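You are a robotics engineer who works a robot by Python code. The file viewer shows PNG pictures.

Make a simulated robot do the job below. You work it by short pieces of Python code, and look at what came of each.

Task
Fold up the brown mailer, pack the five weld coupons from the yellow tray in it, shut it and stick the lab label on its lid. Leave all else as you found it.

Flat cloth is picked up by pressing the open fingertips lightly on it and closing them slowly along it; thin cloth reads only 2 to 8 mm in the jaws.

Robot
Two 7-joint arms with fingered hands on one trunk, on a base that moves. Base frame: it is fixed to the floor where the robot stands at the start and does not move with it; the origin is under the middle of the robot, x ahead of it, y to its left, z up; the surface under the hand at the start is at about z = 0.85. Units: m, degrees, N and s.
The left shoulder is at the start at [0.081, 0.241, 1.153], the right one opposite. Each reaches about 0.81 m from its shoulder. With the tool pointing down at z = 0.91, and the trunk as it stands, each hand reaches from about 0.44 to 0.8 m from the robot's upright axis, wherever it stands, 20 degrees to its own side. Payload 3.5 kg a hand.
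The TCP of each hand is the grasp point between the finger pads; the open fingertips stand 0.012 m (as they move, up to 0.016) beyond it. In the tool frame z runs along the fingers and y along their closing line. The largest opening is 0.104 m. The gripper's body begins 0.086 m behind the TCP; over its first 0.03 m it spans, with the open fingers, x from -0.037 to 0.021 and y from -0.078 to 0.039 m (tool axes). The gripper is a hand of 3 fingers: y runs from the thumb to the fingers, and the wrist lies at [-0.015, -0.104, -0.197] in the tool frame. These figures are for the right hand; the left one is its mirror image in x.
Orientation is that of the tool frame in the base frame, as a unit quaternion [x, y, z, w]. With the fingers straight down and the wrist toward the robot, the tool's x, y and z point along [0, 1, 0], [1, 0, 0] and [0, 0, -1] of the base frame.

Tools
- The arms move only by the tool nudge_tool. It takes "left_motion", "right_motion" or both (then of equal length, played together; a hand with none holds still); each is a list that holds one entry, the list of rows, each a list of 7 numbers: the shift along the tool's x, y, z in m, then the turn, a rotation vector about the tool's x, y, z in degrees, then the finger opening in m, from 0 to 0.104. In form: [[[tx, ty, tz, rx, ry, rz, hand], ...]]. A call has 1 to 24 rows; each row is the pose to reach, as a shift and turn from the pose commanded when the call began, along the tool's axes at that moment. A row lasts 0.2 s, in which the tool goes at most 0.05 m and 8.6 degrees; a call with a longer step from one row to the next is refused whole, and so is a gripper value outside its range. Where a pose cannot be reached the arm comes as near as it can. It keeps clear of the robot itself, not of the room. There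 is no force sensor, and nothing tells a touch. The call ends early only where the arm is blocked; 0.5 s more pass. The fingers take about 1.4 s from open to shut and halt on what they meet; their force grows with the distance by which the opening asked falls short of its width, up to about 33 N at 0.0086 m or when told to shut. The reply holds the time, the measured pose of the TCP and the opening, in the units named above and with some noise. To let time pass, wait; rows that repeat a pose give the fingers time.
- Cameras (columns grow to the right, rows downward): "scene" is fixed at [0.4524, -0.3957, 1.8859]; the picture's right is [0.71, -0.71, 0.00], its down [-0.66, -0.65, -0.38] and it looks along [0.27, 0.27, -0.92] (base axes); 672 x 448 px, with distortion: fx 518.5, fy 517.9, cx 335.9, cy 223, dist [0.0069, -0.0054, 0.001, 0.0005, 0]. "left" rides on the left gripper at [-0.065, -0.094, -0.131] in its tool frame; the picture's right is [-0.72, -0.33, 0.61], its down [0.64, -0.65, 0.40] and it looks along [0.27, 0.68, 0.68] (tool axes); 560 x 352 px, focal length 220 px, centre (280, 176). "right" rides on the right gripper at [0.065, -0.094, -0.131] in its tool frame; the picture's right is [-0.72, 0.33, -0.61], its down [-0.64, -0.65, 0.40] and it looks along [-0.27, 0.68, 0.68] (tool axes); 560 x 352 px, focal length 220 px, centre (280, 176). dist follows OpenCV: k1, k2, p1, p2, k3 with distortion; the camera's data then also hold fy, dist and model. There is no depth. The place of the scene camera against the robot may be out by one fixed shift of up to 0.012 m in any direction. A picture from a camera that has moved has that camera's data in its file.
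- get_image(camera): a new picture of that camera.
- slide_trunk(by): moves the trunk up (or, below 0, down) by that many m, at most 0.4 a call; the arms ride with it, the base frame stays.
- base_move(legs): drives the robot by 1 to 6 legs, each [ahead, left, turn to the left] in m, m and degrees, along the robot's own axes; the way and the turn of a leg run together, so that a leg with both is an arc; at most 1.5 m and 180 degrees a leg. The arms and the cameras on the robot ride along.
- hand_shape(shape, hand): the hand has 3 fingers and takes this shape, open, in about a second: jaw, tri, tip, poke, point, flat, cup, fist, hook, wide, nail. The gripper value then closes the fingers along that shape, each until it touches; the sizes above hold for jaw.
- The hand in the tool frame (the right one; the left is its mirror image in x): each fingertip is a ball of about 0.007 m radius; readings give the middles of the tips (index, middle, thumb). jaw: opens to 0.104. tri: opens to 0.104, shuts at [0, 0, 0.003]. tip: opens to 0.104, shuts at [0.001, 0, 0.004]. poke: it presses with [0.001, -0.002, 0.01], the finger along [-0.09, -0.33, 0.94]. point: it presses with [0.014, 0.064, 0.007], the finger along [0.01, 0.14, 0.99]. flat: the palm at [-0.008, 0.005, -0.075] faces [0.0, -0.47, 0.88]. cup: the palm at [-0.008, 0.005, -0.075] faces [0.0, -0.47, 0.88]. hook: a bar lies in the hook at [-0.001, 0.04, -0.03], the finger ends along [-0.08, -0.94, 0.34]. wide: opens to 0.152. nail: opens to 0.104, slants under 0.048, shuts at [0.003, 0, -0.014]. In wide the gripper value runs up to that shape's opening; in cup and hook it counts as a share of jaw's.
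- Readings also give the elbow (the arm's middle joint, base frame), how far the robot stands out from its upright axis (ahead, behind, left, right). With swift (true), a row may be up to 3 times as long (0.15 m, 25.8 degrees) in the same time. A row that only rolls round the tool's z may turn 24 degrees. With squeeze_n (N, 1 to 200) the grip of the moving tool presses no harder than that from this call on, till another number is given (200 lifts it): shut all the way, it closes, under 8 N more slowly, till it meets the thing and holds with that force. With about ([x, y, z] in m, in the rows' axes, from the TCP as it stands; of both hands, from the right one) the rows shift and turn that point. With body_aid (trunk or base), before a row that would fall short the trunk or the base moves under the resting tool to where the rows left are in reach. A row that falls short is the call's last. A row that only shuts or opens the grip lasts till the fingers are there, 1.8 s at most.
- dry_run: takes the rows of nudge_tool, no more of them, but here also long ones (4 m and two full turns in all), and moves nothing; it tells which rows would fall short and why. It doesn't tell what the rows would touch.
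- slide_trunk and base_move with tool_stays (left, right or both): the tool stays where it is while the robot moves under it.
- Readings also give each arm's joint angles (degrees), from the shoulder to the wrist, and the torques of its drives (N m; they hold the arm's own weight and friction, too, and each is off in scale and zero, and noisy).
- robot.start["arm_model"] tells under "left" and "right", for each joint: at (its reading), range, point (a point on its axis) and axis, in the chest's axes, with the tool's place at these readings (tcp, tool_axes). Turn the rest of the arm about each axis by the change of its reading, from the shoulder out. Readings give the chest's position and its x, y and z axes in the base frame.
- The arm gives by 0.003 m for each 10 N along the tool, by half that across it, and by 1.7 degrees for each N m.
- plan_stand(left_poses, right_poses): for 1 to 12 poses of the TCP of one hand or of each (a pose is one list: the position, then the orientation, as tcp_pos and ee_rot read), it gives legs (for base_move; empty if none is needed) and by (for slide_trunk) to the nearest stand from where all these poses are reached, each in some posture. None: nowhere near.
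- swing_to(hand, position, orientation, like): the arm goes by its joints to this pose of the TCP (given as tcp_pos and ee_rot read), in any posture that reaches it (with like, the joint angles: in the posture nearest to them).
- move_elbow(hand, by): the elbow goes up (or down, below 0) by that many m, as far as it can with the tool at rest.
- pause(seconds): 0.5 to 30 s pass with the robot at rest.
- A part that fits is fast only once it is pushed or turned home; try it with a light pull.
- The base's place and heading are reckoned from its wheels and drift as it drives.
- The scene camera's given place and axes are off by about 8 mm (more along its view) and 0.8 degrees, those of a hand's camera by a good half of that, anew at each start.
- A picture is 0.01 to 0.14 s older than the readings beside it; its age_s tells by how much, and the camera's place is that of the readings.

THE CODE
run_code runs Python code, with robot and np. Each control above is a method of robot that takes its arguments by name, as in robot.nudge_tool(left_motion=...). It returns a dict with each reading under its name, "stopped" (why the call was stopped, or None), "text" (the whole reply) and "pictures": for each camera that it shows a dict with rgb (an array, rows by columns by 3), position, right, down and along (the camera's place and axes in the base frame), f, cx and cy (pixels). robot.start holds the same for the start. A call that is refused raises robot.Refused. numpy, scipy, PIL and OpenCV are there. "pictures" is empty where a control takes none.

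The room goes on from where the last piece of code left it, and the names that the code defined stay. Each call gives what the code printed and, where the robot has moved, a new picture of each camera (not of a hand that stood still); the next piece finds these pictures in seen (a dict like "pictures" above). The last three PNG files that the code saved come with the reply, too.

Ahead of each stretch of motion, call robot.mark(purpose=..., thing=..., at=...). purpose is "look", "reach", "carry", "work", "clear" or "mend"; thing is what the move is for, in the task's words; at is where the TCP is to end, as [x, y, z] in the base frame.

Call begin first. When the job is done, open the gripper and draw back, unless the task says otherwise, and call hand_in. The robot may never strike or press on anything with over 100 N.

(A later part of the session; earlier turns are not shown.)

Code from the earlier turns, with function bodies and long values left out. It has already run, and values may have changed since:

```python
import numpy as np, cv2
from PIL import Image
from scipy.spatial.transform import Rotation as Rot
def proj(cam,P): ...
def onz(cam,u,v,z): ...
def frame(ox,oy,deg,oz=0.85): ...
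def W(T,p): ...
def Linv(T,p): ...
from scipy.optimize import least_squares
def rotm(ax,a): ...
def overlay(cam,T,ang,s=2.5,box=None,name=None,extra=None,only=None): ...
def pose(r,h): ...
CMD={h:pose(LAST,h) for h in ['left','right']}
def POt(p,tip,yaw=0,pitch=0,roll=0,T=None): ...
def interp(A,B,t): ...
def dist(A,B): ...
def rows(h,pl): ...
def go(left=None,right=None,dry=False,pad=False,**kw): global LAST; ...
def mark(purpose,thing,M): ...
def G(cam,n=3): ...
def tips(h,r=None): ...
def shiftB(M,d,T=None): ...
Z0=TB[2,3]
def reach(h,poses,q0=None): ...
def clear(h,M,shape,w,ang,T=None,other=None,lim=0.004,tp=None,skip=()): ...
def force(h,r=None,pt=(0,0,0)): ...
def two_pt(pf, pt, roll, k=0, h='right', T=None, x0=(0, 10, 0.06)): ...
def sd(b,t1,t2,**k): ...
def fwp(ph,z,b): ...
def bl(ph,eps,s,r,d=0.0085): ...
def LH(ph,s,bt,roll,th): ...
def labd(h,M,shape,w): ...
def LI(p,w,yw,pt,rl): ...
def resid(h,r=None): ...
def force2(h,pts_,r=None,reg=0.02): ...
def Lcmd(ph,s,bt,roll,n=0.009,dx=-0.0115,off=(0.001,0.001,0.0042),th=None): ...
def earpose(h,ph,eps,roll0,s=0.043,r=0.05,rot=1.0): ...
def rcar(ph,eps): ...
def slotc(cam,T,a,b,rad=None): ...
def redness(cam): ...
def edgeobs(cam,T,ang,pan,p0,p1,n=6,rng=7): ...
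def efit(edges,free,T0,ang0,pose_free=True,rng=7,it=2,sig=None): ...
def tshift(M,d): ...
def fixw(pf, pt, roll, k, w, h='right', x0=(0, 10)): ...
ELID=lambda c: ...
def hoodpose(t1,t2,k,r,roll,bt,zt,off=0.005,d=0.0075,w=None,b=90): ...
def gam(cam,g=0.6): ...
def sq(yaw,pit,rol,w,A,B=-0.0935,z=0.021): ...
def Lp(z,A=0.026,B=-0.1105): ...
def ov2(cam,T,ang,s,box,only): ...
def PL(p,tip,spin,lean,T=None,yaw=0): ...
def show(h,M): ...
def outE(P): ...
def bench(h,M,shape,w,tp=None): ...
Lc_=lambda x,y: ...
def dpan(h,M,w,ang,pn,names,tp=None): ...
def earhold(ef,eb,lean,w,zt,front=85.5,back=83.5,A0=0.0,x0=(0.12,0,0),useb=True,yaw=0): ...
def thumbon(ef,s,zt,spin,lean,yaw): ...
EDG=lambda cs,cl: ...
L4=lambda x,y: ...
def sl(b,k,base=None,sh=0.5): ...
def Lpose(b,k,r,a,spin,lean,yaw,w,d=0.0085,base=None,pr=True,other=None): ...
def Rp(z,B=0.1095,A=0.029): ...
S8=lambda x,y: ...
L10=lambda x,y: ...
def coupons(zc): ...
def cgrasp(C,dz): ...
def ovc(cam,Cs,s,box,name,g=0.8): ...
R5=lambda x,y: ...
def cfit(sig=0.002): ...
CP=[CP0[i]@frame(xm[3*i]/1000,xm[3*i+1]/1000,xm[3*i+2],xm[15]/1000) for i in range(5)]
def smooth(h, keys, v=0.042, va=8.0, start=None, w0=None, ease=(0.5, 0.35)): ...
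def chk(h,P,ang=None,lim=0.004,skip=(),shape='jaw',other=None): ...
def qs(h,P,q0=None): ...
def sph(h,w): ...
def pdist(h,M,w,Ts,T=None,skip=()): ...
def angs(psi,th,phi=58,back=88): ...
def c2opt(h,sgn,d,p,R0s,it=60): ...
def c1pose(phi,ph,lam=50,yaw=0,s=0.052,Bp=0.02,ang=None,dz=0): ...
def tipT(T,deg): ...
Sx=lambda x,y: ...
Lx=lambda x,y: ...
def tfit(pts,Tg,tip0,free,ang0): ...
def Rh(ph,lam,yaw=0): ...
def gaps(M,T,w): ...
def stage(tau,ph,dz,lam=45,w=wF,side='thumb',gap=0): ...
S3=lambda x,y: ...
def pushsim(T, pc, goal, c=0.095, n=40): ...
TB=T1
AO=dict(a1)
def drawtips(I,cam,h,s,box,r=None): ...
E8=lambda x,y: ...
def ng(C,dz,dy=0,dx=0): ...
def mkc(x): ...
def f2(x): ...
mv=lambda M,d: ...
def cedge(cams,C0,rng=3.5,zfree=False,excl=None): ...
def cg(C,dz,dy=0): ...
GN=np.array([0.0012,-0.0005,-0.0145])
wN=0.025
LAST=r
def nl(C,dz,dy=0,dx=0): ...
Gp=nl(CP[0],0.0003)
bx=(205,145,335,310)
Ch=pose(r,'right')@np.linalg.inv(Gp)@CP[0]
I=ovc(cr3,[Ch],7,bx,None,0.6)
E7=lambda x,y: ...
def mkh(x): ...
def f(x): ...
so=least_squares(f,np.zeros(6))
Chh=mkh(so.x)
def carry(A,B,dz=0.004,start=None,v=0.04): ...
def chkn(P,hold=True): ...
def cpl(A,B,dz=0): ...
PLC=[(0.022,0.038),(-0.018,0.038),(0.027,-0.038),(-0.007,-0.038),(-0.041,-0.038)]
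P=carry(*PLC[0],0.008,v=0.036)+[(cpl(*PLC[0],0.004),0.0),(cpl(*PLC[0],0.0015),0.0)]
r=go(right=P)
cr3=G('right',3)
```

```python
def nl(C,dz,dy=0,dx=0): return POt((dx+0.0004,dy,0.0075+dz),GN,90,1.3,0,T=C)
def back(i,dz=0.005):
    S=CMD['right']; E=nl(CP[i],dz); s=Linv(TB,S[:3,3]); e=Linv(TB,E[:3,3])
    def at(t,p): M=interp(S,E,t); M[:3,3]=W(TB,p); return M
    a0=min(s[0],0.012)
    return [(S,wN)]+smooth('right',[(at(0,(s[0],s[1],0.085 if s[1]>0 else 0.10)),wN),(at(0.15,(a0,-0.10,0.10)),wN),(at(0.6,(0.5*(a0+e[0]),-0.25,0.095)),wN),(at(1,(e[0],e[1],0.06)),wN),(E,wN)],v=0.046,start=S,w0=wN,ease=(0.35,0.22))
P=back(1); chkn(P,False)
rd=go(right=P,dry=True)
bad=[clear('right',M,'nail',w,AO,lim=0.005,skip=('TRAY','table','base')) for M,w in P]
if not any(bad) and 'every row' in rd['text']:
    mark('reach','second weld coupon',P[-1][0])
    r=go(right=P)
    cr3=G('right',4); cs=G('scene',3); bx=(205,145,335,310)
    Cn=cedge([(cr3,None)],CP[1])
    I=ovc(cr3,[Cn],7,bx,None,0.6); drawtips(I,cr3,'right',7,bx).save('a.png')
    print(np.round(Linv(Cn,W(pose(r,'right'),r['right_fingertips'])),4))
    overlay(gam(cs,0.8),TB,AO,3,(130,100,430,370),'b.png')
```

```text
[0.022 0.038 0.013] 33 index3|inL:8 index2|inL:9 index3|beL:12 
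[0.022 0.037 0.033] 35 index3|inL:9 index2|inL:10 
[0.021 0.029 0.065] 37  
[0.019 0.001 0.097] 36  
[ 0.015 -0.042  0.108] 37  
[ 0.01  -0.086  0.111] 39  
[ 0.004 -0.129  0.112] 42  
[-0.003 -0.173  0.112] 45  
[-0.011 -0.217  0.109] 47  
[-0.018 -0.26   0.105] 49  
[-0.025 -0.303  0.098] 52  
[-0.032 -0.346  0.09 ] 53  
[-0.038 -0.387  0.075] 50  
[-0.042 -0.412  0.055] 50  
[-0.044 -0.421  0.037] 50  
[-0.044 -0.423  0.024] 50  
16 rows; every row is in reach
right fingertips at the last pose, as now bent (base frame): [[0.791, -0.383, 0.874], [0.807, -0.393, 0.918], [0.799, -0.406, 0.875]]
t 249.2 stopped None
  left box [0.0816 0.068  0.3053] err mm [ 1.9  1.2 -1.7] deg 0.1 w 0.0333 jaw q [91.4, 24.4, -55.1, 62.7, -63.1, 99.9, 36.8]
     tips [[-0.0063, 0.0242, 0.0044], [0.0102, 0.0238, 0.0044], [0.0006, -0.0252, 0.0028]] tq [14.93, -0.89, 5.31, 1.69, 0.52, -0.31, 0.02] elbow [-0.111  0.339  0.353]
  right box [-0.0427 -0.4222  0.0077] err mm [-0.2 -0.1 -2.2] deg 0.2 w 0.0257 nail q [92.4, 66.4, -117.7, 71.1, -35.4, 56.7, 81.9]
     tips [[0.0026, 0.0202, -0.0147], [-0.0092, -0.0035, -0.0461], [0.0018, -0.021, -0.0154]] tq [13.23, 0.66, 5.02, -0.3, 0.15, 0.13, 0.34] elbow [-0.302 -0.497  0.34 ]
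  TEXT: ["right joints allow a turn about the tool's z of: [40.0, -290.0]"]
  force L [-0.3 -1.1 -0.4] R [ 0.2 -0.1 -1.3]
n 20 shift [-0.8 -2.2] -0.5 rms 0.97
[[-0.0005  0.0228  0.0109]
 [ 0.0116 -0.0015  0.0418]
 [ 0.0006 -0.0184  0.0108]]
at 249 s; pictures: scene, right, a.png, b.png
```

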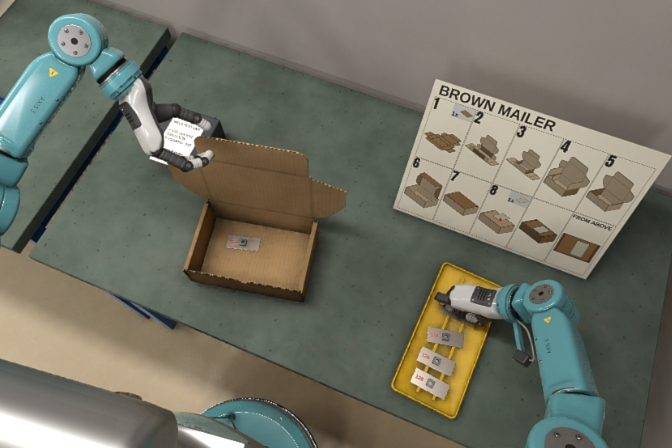

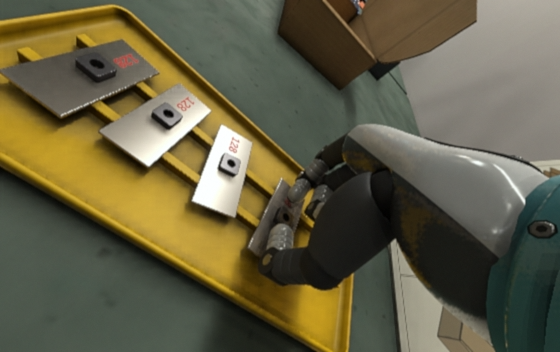

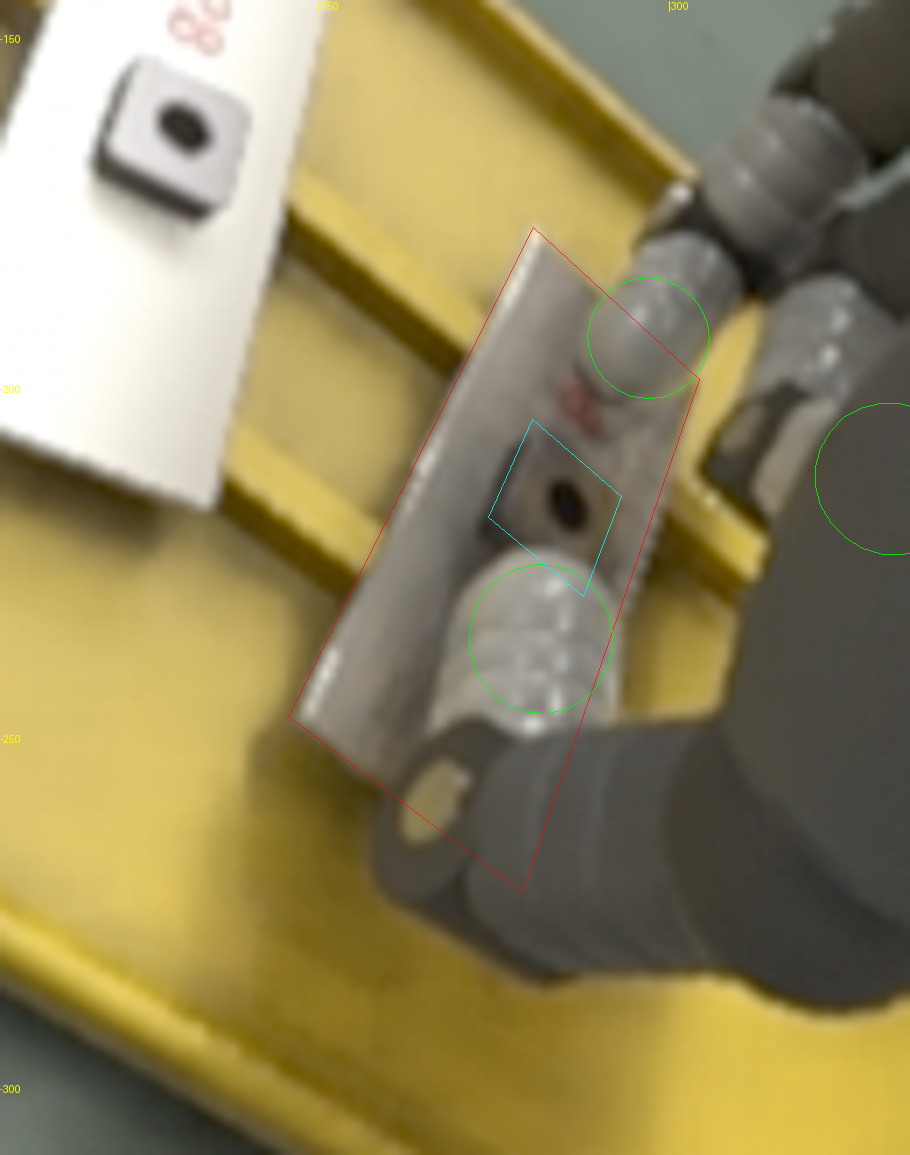

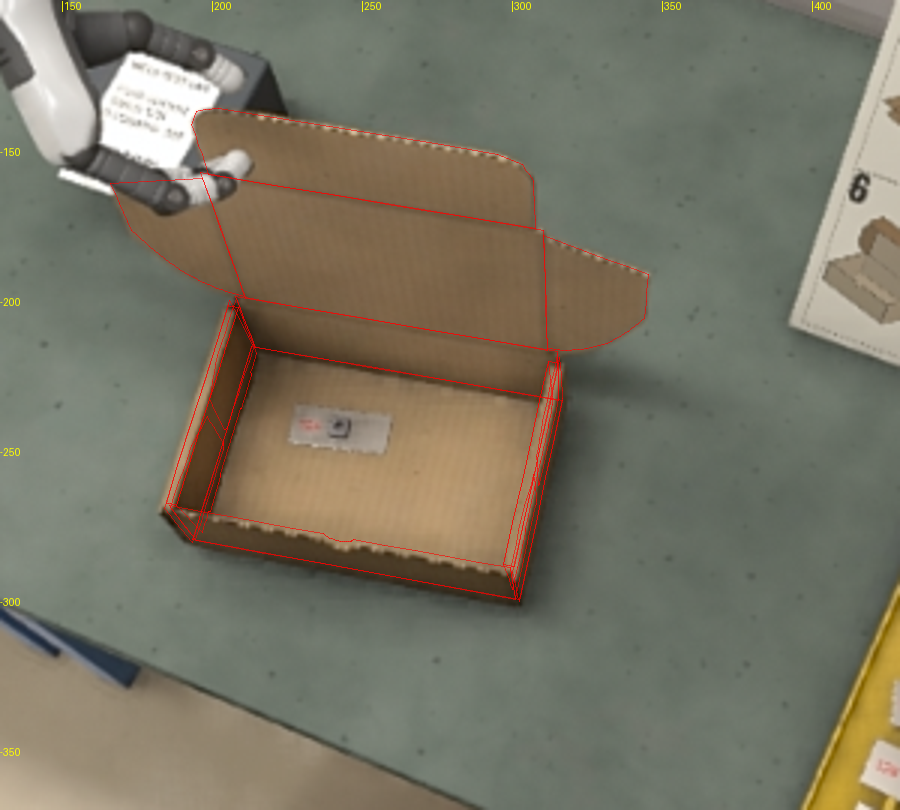

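```python
rel=Linv(Cn,W(pose(LAST,'right'),GN)); print(rel)
XT=rel[0]+0.001
def grab(i,Cn,name):
    global Gp,Ch
    rel=Linv(Cn,W(pose(LAST,'right'),GN)); d=np.array([XT-rel[0],0.0003-rel[1],0.0063-rel[2]]); print('corr',np.round(d*1000,1))
    Gp=shiftB(CMD['right'],d,Cn)
    mark('reach',name,Gp)
    r=go(right=[(Gp,wN),(Gp,wN),(Gp,0.0)],squeeze_n=5); w0=r['right_gripper_width']; Mq=pose(r,'right')
    print(np.round(Linv(Cn,W(Mq,r['right_fingertips'])),4))
    if not 0.009<w0<0.018: return False
    P=[(shiftB(Gp,(0,0.0005,z),Cn),0.0) for z in (0.005,0.012,0.020)]
    mark('carry',name,P[-1][0]); r=go(right=P)
    Ch=pose(r,'right')@np.linalg.inv(Mq)@Cn
    c=G('right',3); bx=(205,145,335,310); I=ovc(c,[Ch],6,bx,None,0.6); drawtips(I,c,'right',6,bx).save('a.png')
    tp=np.array(r['right_fingertips']); print('tip gap',round(tp[0,1]-tp[2,1],4)); return tp[0,1]-tp[2,1]>0.021
def rep(r):
    print('t',round(r['clock'],1),'stopped',r['stopped'])
    for h in ('left','right'):
        M=pose(r,h); print(' ',h,'box',np.round(Linv(TB,M[:3,3]),4),'err',np.round((M[:3,3]-CMD[h][:3,3])@TB[:3,:3]*1000,1),'deg',round(dist(M,CMD[h])[1],1),'w',r[h+'_gripper_width'],r[h+'_shape'],'q',np.round(r[h+'_joint angles']).astype(int).tolist(),'F',force(h,r))
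print(grab(1,Cn,'second weld coupon'))
```

```text
[0.00106975 0.00209145 0.01029901]
corr [ 1.  -1.8 -4. ]
t 251.2 stopped None
  left box [0.0816 0.0682 0.3053] err [ 1.9  1.3 -1.7] deg 0.1 w 0.0333 jaw q [91, 24, -55, 63, -63, 100, 37] F [-0.2 -0.6 -0.1]
  right box [-0.0425 -0.4239  0.0059] err [-0.4  0.2 -0. ] deg 0.3 w 0.0096 nail q [92, 66, -118, 70, -35, 57, 81] F [-0.2  0.1 -2.2]
[[ 0.0001  0.0118  0.0073]
 [ 0.0122 -0.0033  0.0468]
 [-0.0003 -0.0132  0.0085]]
t 252.5 stopped None
  left box [0.0803 0.0665 0.3036] err [ 0.6 -0.3 -3.4] deg 0.1 w 0.0333 jaw q [91, 24, -55, 63, -63, 100, 37] F [-0.3 -0.5 -0.1]
  right box [-0.0414 -0.4229  0.0252] err [ 0.5  0.8 -0.7] deg 0.3 w 0.0084 nail q [95, 68, -118, 73, -37, 58, 84] F [-0.4 -0.8  0.1]
Traceback (most recent call last):
  File "code207", line 20, in <module>
    print(grab(1,Cn,'second weld coupon'))
          ~~~~^^^^^^^^^^^^^^^^^^^^^^^^^^^
  File "code207", line 14, in grab
    c=G('right',3); bx=(205,145,335,310); I=ovc(c,[Ch],6,bx,None,0.6); drawtips(I,c,'right',6,bx).save('a.png')
  File "code11", line 3, in G
    def G(cam,n=3): return camfix(grab(cam,n),CX[cam])
                                  ~~~~^^^^^^^
TypeError: grab() missing 1 required positional argument: 'name'
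at 252 s; pictures: scene, right
```

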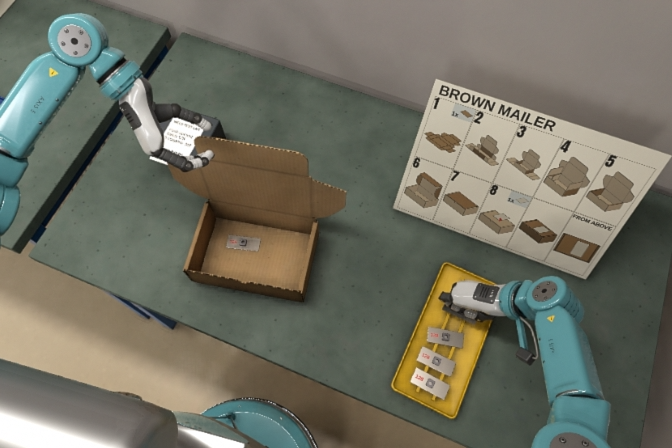

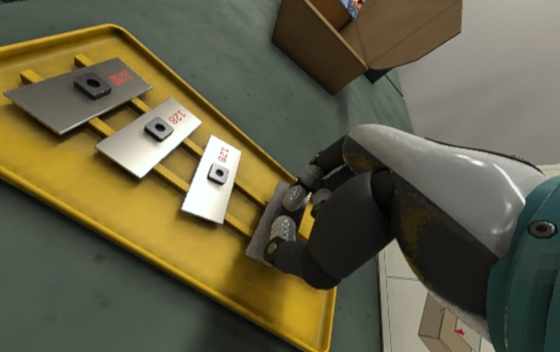

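```python
take=grab
import linecache,re
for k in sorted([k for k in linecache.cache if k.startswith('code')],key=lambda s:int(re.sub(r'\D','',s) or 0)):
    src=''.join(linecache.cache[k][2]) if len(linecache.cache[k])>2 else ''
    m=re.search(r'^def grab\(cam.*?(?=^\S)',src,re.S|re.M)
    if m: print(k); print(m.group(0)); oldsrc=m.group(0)
exec(oldsrc)
c=G('right',3); bx=(205,145,335,310); I=ovc(c,[Ch],6,bx,None,0.6); drawtips(I,c,'right',6,bx).save('a.png')
print(LAST['right_fingertips'])
```

```text
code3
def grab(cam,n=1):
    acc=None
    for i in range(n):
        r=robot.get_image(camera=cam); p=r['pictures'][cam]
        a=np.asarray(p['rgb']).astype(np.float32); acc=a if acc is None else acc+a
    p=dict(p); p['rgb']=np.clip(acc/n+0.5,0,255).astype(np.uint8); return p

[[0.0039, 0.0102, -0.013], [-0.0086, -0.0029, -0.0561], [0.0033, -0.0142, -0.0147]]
at 252 s; pictures: a.png
```

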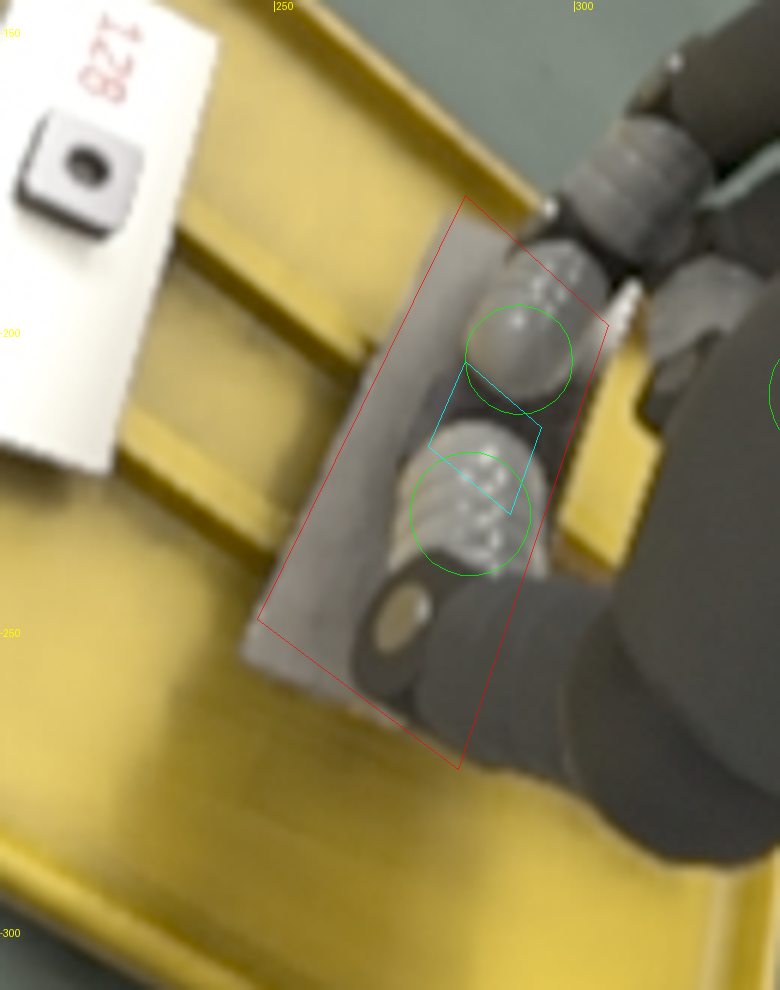

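```python
NM=['first weld coupon','second weld coupon','third weld coupon','fourth weld coupon','fifth weld coupon']
def safe(P,lim=0.004):
    bad=[clear('right',M,'nail',max(w,0.014),AO,lim=lim,skip=('TRAY','table','base'),other=('left',CMD['left'],'jaw',0.034)) for M,w in P]
    idx=np.unique(np.round(np.linspace(0,len(P)-1,min(len(P),24))).astype(int))
    t=robot.dry_run(right_motion=rows('right',[P[i] for i in idx]))['text']
    ok=not any(bad) and 'every row' in t
    if not ok: print(bad,t)
    return ok
def put(i):
    P=carry(*PLC[i],0.008,v=0.038)+[(cpl(*PLC[i],0.003),0.0)]
    if not safe(P): return False
    mark('carry',NM[i],P[-1][0]); r=go(right=P); tp=np.array(r['right_fingertips']); print('gap',round(tp[0,1]-tp[2,1],4),np.round(tips('right')[[0,2]],4).tolist())
    return r['stopped'] is None and tp[0,1]-tp[2,1]>0.021
def nxt(i):
    global Cn,cr3,cs
    P=back(i)
    if not safe(P): return False
    mark('reach',NM[i],P[-1][0]); r=go(right=P)
    cr3=G('right',4); cs=G('scene',3); bx=(205,145,335,310)
    Cn=cedge([(cr3,None)],CP[i])
    I=ovc(cr3,[Cn],6,bx,None,0.6); drawtips(I,cr3,'right',6,bx).save('a.png')
    overlay(gam(cs,0.8),TB,AO,3,(130,100,430,370),'b.png'); return True
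for j in (2,3,4): CP[j]=CP[j]@frame(-0.0003,-0.0017,0,0)
if put(1): nxt(2)
```

```text
t 256.4 stopped None
  left box [0.0802 0.0666 0.3039] err [ 0.5 -0.3 -3.1] deg 0.2 w 0.0333 jaw q [92, 25, -56, 63, -62, 100, 37] F [ 0.  -0.9 -0.4]
  right box [-0.0154  0.0407  0.0009] err [1.4 1.9 0.4] deg 0.5 w 0.0069 nail q [95, 10, -121, 79, -51, 28, 128] F [ 1.8  0.2 -3.9]
gap 0.0241 [[-0.0191, 0.0504, 0.0135], [-0.0186, 0.0262, 0.0153]]
t 261.0 stopped None
  left box [0.0804 0.0666 0.3038] err [ 0.6 -0.3 -3.2] deg 0.2 w 0.0333 jaw q [92, 25, -56, 63, -62, 100, 37] F [-0.2 -1.  -0.5]
  right box [-0.0955 -0.3996  0.0095] err [ 0.1  1.1 -0.4] deg 0.2 w 0.0253 nail q [97, 71, -122, 82, -40, 62, 74] F [-0.  -0.4 -1.4]
n 19 shift [-1.4  0.1] -0.6 rms 0.64
at 261 s; pictures: scene, right, a.png, b.png
```

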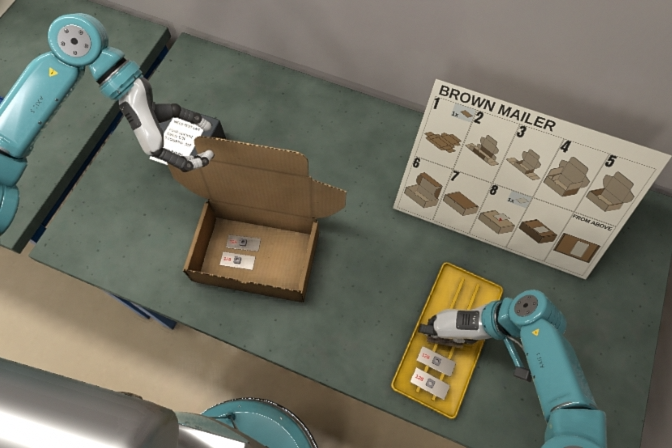

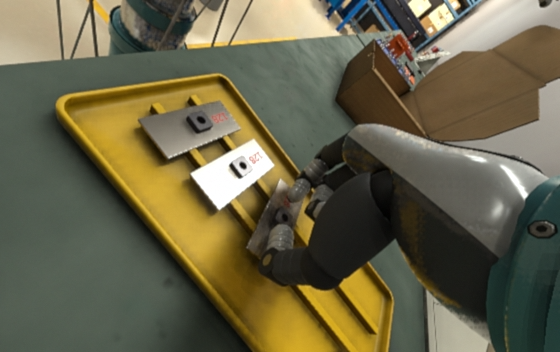

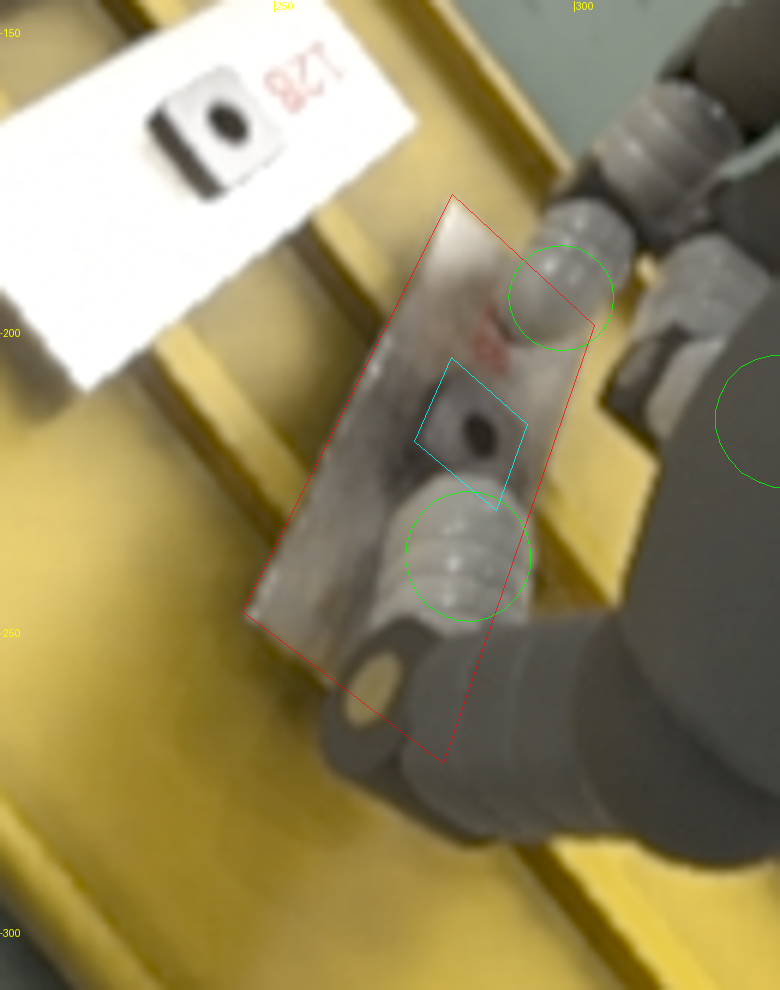

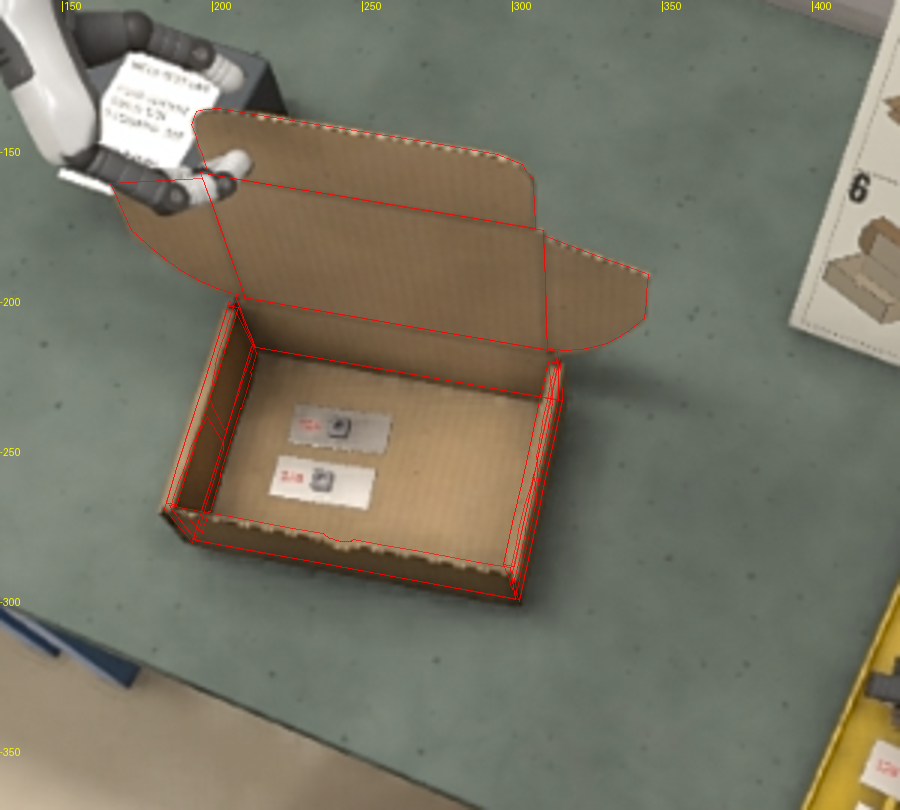

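```python
XT=0.0012
PLC[2:]=[(0.030,-0.038),(-0.005,-0.038),(-0.040,-0.038)]
def take(i):
    global Gp,Ch
    rel=Linv(Cn,W(pose(LAST,'right'),GN)); d=np.array([XT-rel[0],0.0003-rel[1],0.0063-rel[2]]); print('corr',np.round(d*1000,1))
    Gp=shiftB(CMD['right'],d,Cn)
    mark('reach',NM[i],Gp)
    r=go(right=[(Gp,wN),(Gp,wN),(Gp,0.0)],squeeze_n=5); w0=r['right_gripper_width']; Mq=pose(r,'right')
    print(np.round(Linv(Cn,W(Mq,r['right_fingertips'])),4))
    if not 0.006<w0<0.018: return False
    P=[(shiftB(Gp,(0,0,z),Cn),0.0) for z in (0.005,0.012,0.020)]
    mark('carry',NM[i],P[-1][0]); r=go(right=P)
    Ch=pose(r,'right')@np.linalg.inv(Mq)@Cn
    c=G('right',3); bx=(205,145,335,310); I=ovc(c,[Ch],5,bx,None,0.6); drawtips(I,c,'right',5,bx).save('c.png')
    tp=np.array(r['right_fingertips']); g=tp[0,1]-tp[2,1]; print('tip gap',round(g,4),r['right_gripper_width']); return g>0.0225 and r['right_gripper_width']>0.0055
if take(2) and put(2): nxt(3)
```

```text
corr [-0.8 -0.7 -5.8]
t 262.1 stopped None
  left box [0.0802 0.0667 0.3037] err [ 0.5 -0.1 -3.3] deg 0.1 w 0.0333 jaw q [92, 25, -56, 63, -62, 100, 37] F [-0.2 -0.5 -0. ]
  right box [-0.0949 -0.4     0.0041] err [ 1.5  1.3 -0. ] deg 0.3 w 0.0143 nail q [96, 70, -122, 81, -40, 62, 73] F [-0.3 -0.  -4.3]
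[[ 0.0005  0.0129  0.0062]
 [ 0.0132 -0.0042  0.0391]
 [ 0.0006 -0.0137  0.0071]]
t 263.2 stopped None
  left box [0.0804 0.0666 0.3037] err [ 0.6 -0.3 -3.3] deg 0.1 w 0.0333 jaw q [92, 25, -56, 63, -62, 100, 37] F [-0.1 -0.7 -0.5]
  right box [-0.0966 -0.4005  0.0243] err [-0.3  0.9  0.2] deg 0.3 w 0.0082 nail q [99, 72, -121, 83, -42, 63, 76] F [-0.4 -0.4 -1.4]
tip gap 0.0232 0.0082
t 267.0 stopped None
  left box [0.0802 0.0666 0.3038] err [ 0.4 -0.2 -3.2] deg 0.1 w 0.0333 jaw q [92, 25, -56, 63, -62, 100, 37] F [ 0.1 -0.6 -0.4]
  right box [ 0.0328 -0.037   0.0006] err [ 0.3  0.2 -0.1] deg 0.3 w 0.0082 nail q [92, 20, -117, 75, -49, 34, 114] F [ 1.  -0.9 -1.7]
gap 0.0239 [[0.0271, -0.027, 0.0137], [0.0289, -0.0509, 0.0149]]
t 271.3 stopped None
  left box [0.0802 0.0666 0.3038] err [ 0.5 -0.3 -3.2] deg 0.1 w 0.0333 jaw q [92, 25, -56, 63, -62, 100, 37] F [-0.3 -0.8 -0.3]
  right box [-0.1426 -0.3879  0.0088] err [ 1.9 -0.1 -1.1] deg 0.3 w 0.0252 nail q [101, 85, -126, 100, -50, 48, 91] F [ 0.4  0.4 -3.6]
n 22 shift [ 0.4 -0.6] -0.3 rms 0.88
at 271 s; pictures: scene, right, c.png, a.png, b.png
```

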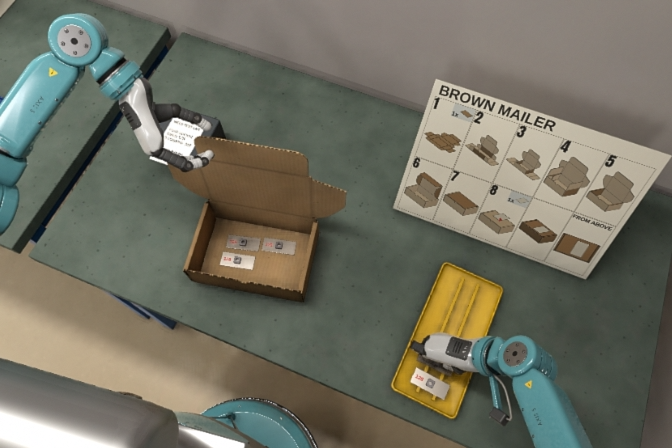

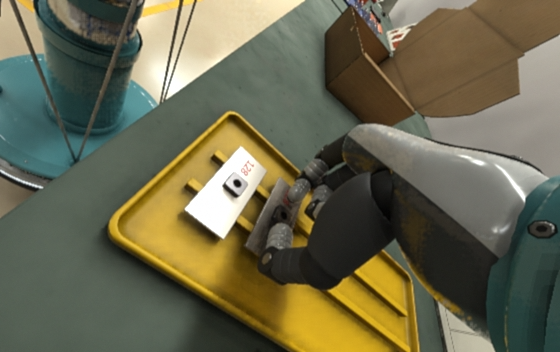

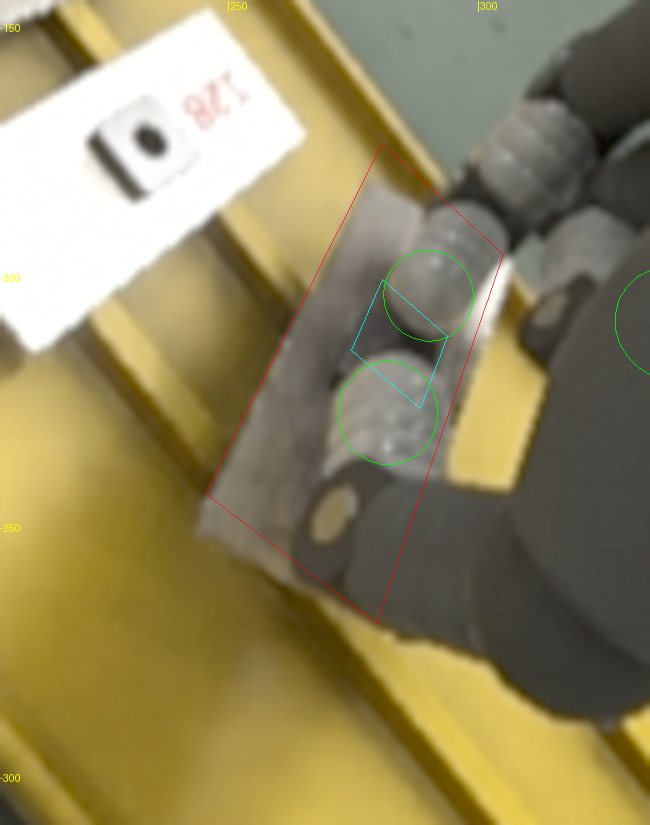

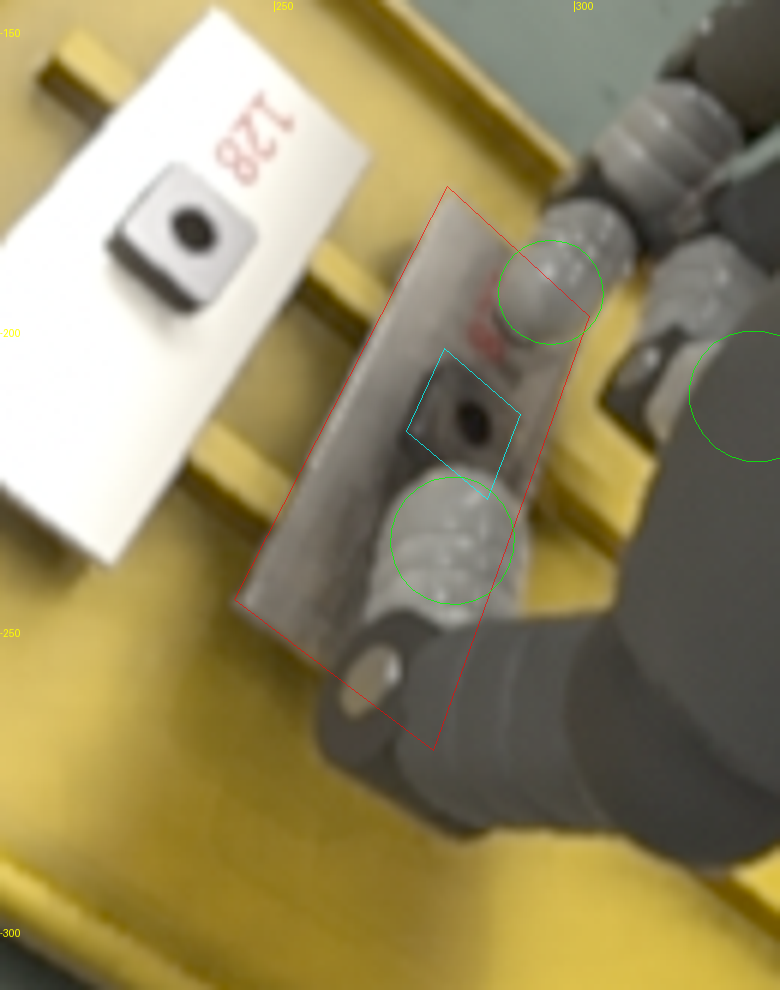

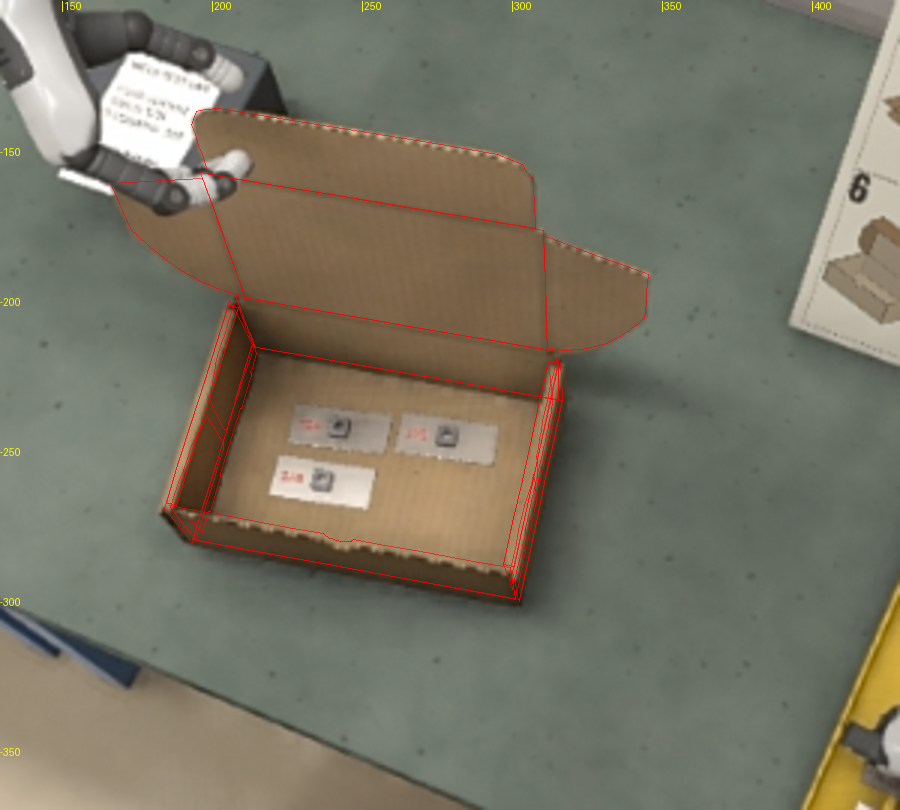

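```python
if take(3) and put(3): nxt(4)
```

```text
corr [-0.7 -0.8 -5.1]
t 272.4 stopped None
  left box [0.0803 0.0666 0.3037] err [ 0.5 -0.2 -3.3] deg 0.1 w 0.0333 jaw q [92, 25, -56, 63, -62, 100, 37] F [-0.2 -0.7 -0.3]
  right box [-0.1442 -0.3881  0.005 ] err [1.3 0.2 0.2] deg 0.3 w 0.0145 nail q [101, 85, -126, 100, -50, 48, 90] F [-0.1 -0.2 -3.5]
[[-0.0011  0.0121  0.007 ]
 [ 0.0095 -0.0032  0.0397]
 [-0.0005 -0.0147  0.0084]]
t 273.5 stopped None
  left box [0.0804 0.0666 0.3037] err [ 0.6 -0.3 -3.3] deg 0.1 w 0.0333 jaw q [92, 25, -56, 63, -62, 100, 37] F [-0.1 -0.6 -0.1]
  right box [-0.1456 -0.3879  0.0244] err [-0.1  0.5 -0.4] deg 0.3 w 0.0083 nail q [103, 87, -124, 103, -53, 51, 94] F [ 0.1 -0.4 -1.7]
tip gap 0.0252 0.0083
t 277.2 stopped None
  left box [0.0802 0.0666 0.3038] err [ 0.5 -0.3 -3.2] deg 0.1 w 0.0333 jaw q [92, 25, -56, 63, -62, 99, 36] F [ 0.  -0.6 -0.3]
  right box [-0.0035 -0.0382  0.0005] err [ 0.3 -1.  -0. ] deg 0.2 w 0.0083 nail q [89, 24, -111, 81, -59, 37, 123] F [ 1.3  0.6 -4. ]
gap 0.0252 [[-0.0064, -0.0283, 0.0139], [-0.0074, -0.0535, 0.0148]]
t 282.1 stopped None
  left box [0.0804 0.0666 0.3037] err [ 0.6 -0.3 -3.3] deg 0.2 w 0.0333 jaw q [92, 25, -56, 63, -62, 100, 37] F [-0.3 -0.9 -0.2]
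  right box [-0.1864 -0.3796  0.0099] err [ 0.7  1.  -0. ] deg 0.4 w 0.0245 nail q [95, 94, -119, 110, -57, 48, 96] F [ 0.3  0.7 -2.6]
n 21 shift [0.7 0.4] -1.2 rms 0.85
at 282 s; pictures: scene, right, c.png, a.png, b.png
```

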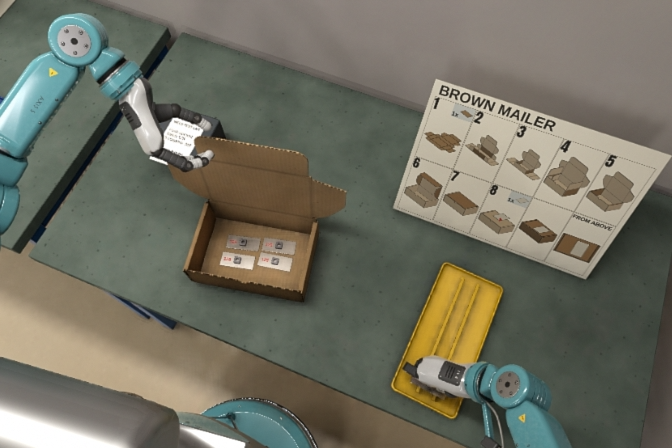

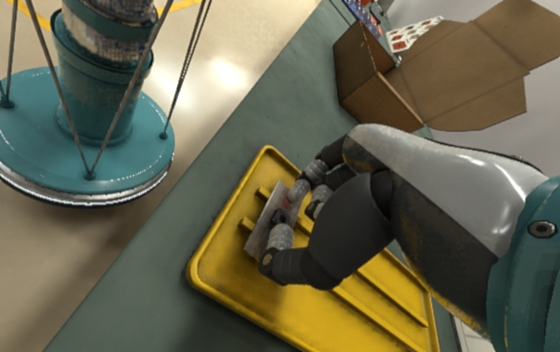

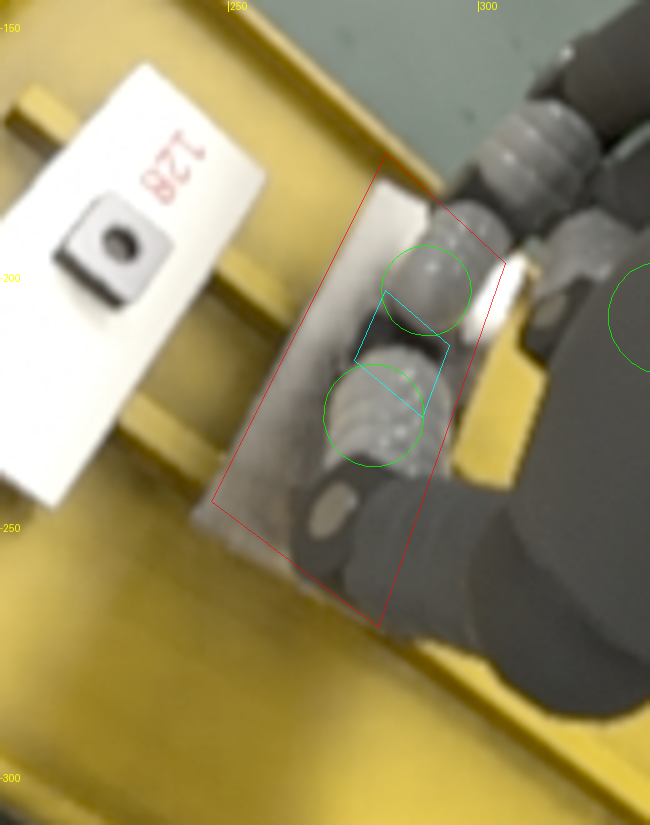

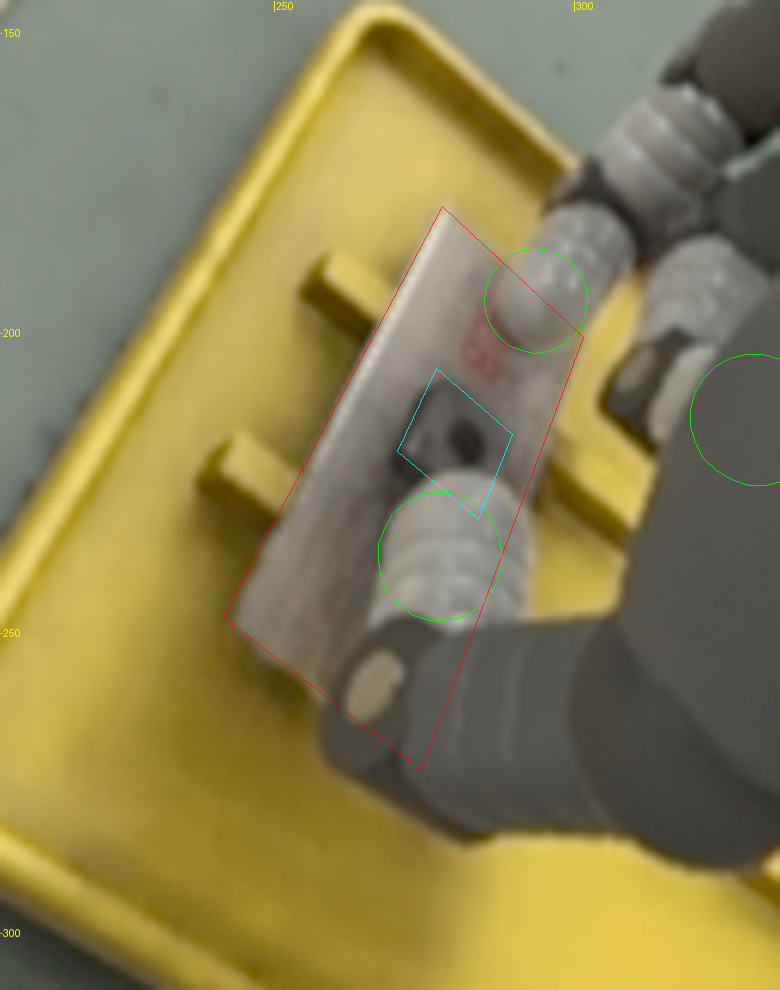

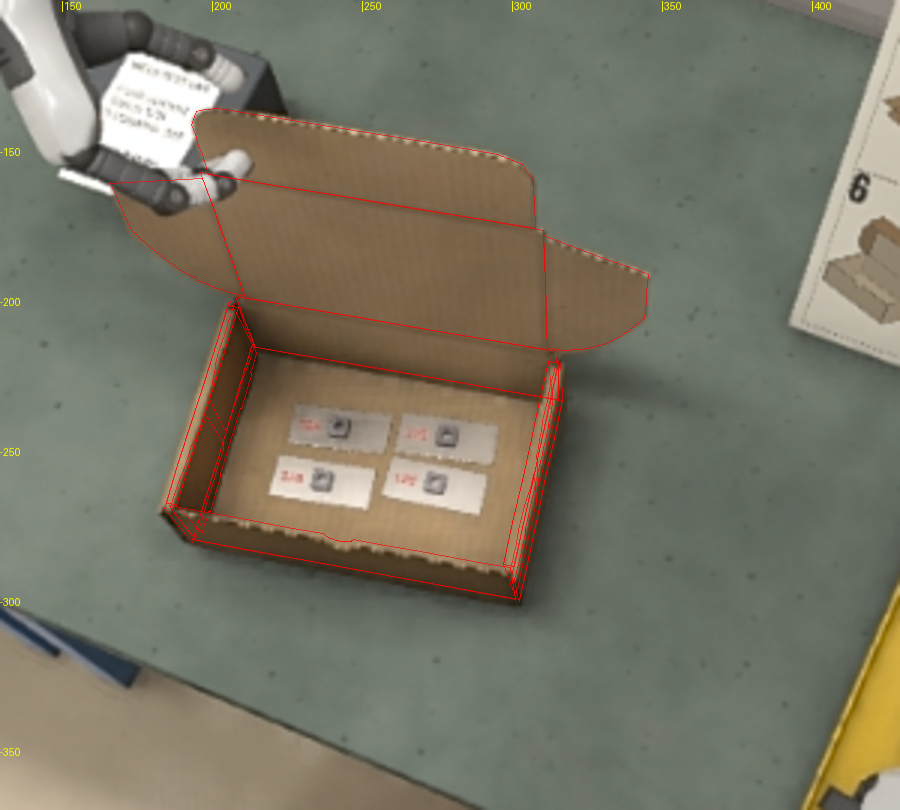

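```python
print([np.round(Linv(TB,onz(cs,*S3(*p),Z0+0.0045))[:2],4).tolist() for p in [(383,497),(480,515),(391,458),(487,474)]])
PLC[4]=(-0.040,-0.038)
print(take(4) and put(4))
cs=G('scene',3); cr3=G('right',3); cl=G('left',3)
Image.fromarray(np.asarray(gam(cr3,0.7)['rgb'])).resize((1120,704),Image.BICUBIC).save('a.png')
overlay(gam(cl,0.8),TB,AO,2,None,'b.png')
```

```text
[[-0.0209, -0.0069], [-0.0212, -0.0757], [0.0081, -0.0054], [0.0089, -0.074]]
corr [ 1.1 -0.5 -6.2]
t 283.3 stopped None
  left box [0.0802 0.0666 0.3037] err [ 0.5 -0.3 -3.3] deg 0.2 w 0.0333 jaw q [92, 25, -56, 63, -62, 100, 37] F [-0.2 -0.4 -0. ]
  right box [-0.1854 -0.3803  0.0053] err [0.8 1.1 1.6] deg 0.4 w 0.0139 nail q [94, 93, -120, 109, -56, 47, 95] F [-0.1  0.3 -3.5]
[[-0.0007  0.0121  0.0077]
 [ 0.0121 -0.0035  0.0407]
 [ 0.0005 -0.0155  0.0084]]
t 284.4 stopped None
  left box [0.0804 0.0666 0.3037] err [ 0.6 -0.3 -3.3] deg 0.2 w 0.0333 jaw q [92, 25, -56, 63, -62, 100, 37] F [-0.3 -0.7 -0.3]
  right box [-0.1864 -0.3813  0.0233] err [-0.2  0.1 -0.4] deg 0.4 w 0.0087 nail q [95, 95, -117, 111, -58, 50, 98] F [ 0.2  0.3 -2.3]
tip gap 0.0241 0.0087
t 288.7 stopped None
  left box [0.0803 0.0666 0.3037] err [ 0.5 -0.2 -3.3] deg 0.2 w 0.0333 jaw q [92, 25, -56, 63, -62, 100, 37] F [ 0.  -0.8 -0.3]
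  right box [-0.0379 -0.0364  0.0016] err [0.9 0.8 1.1] deg 0.3 w 0.0073 nail q [88, 28, -110, 92, -70, 34, 134] F [-0.3 -0.7 -2.5]
gap 0.0248 [[-0.0405, -0.0264, 0.0148], [-0.0405, -0.0512, 0.016]]
True
at 289 s; pictures: scene, right, c.png, a.png, b.png
```

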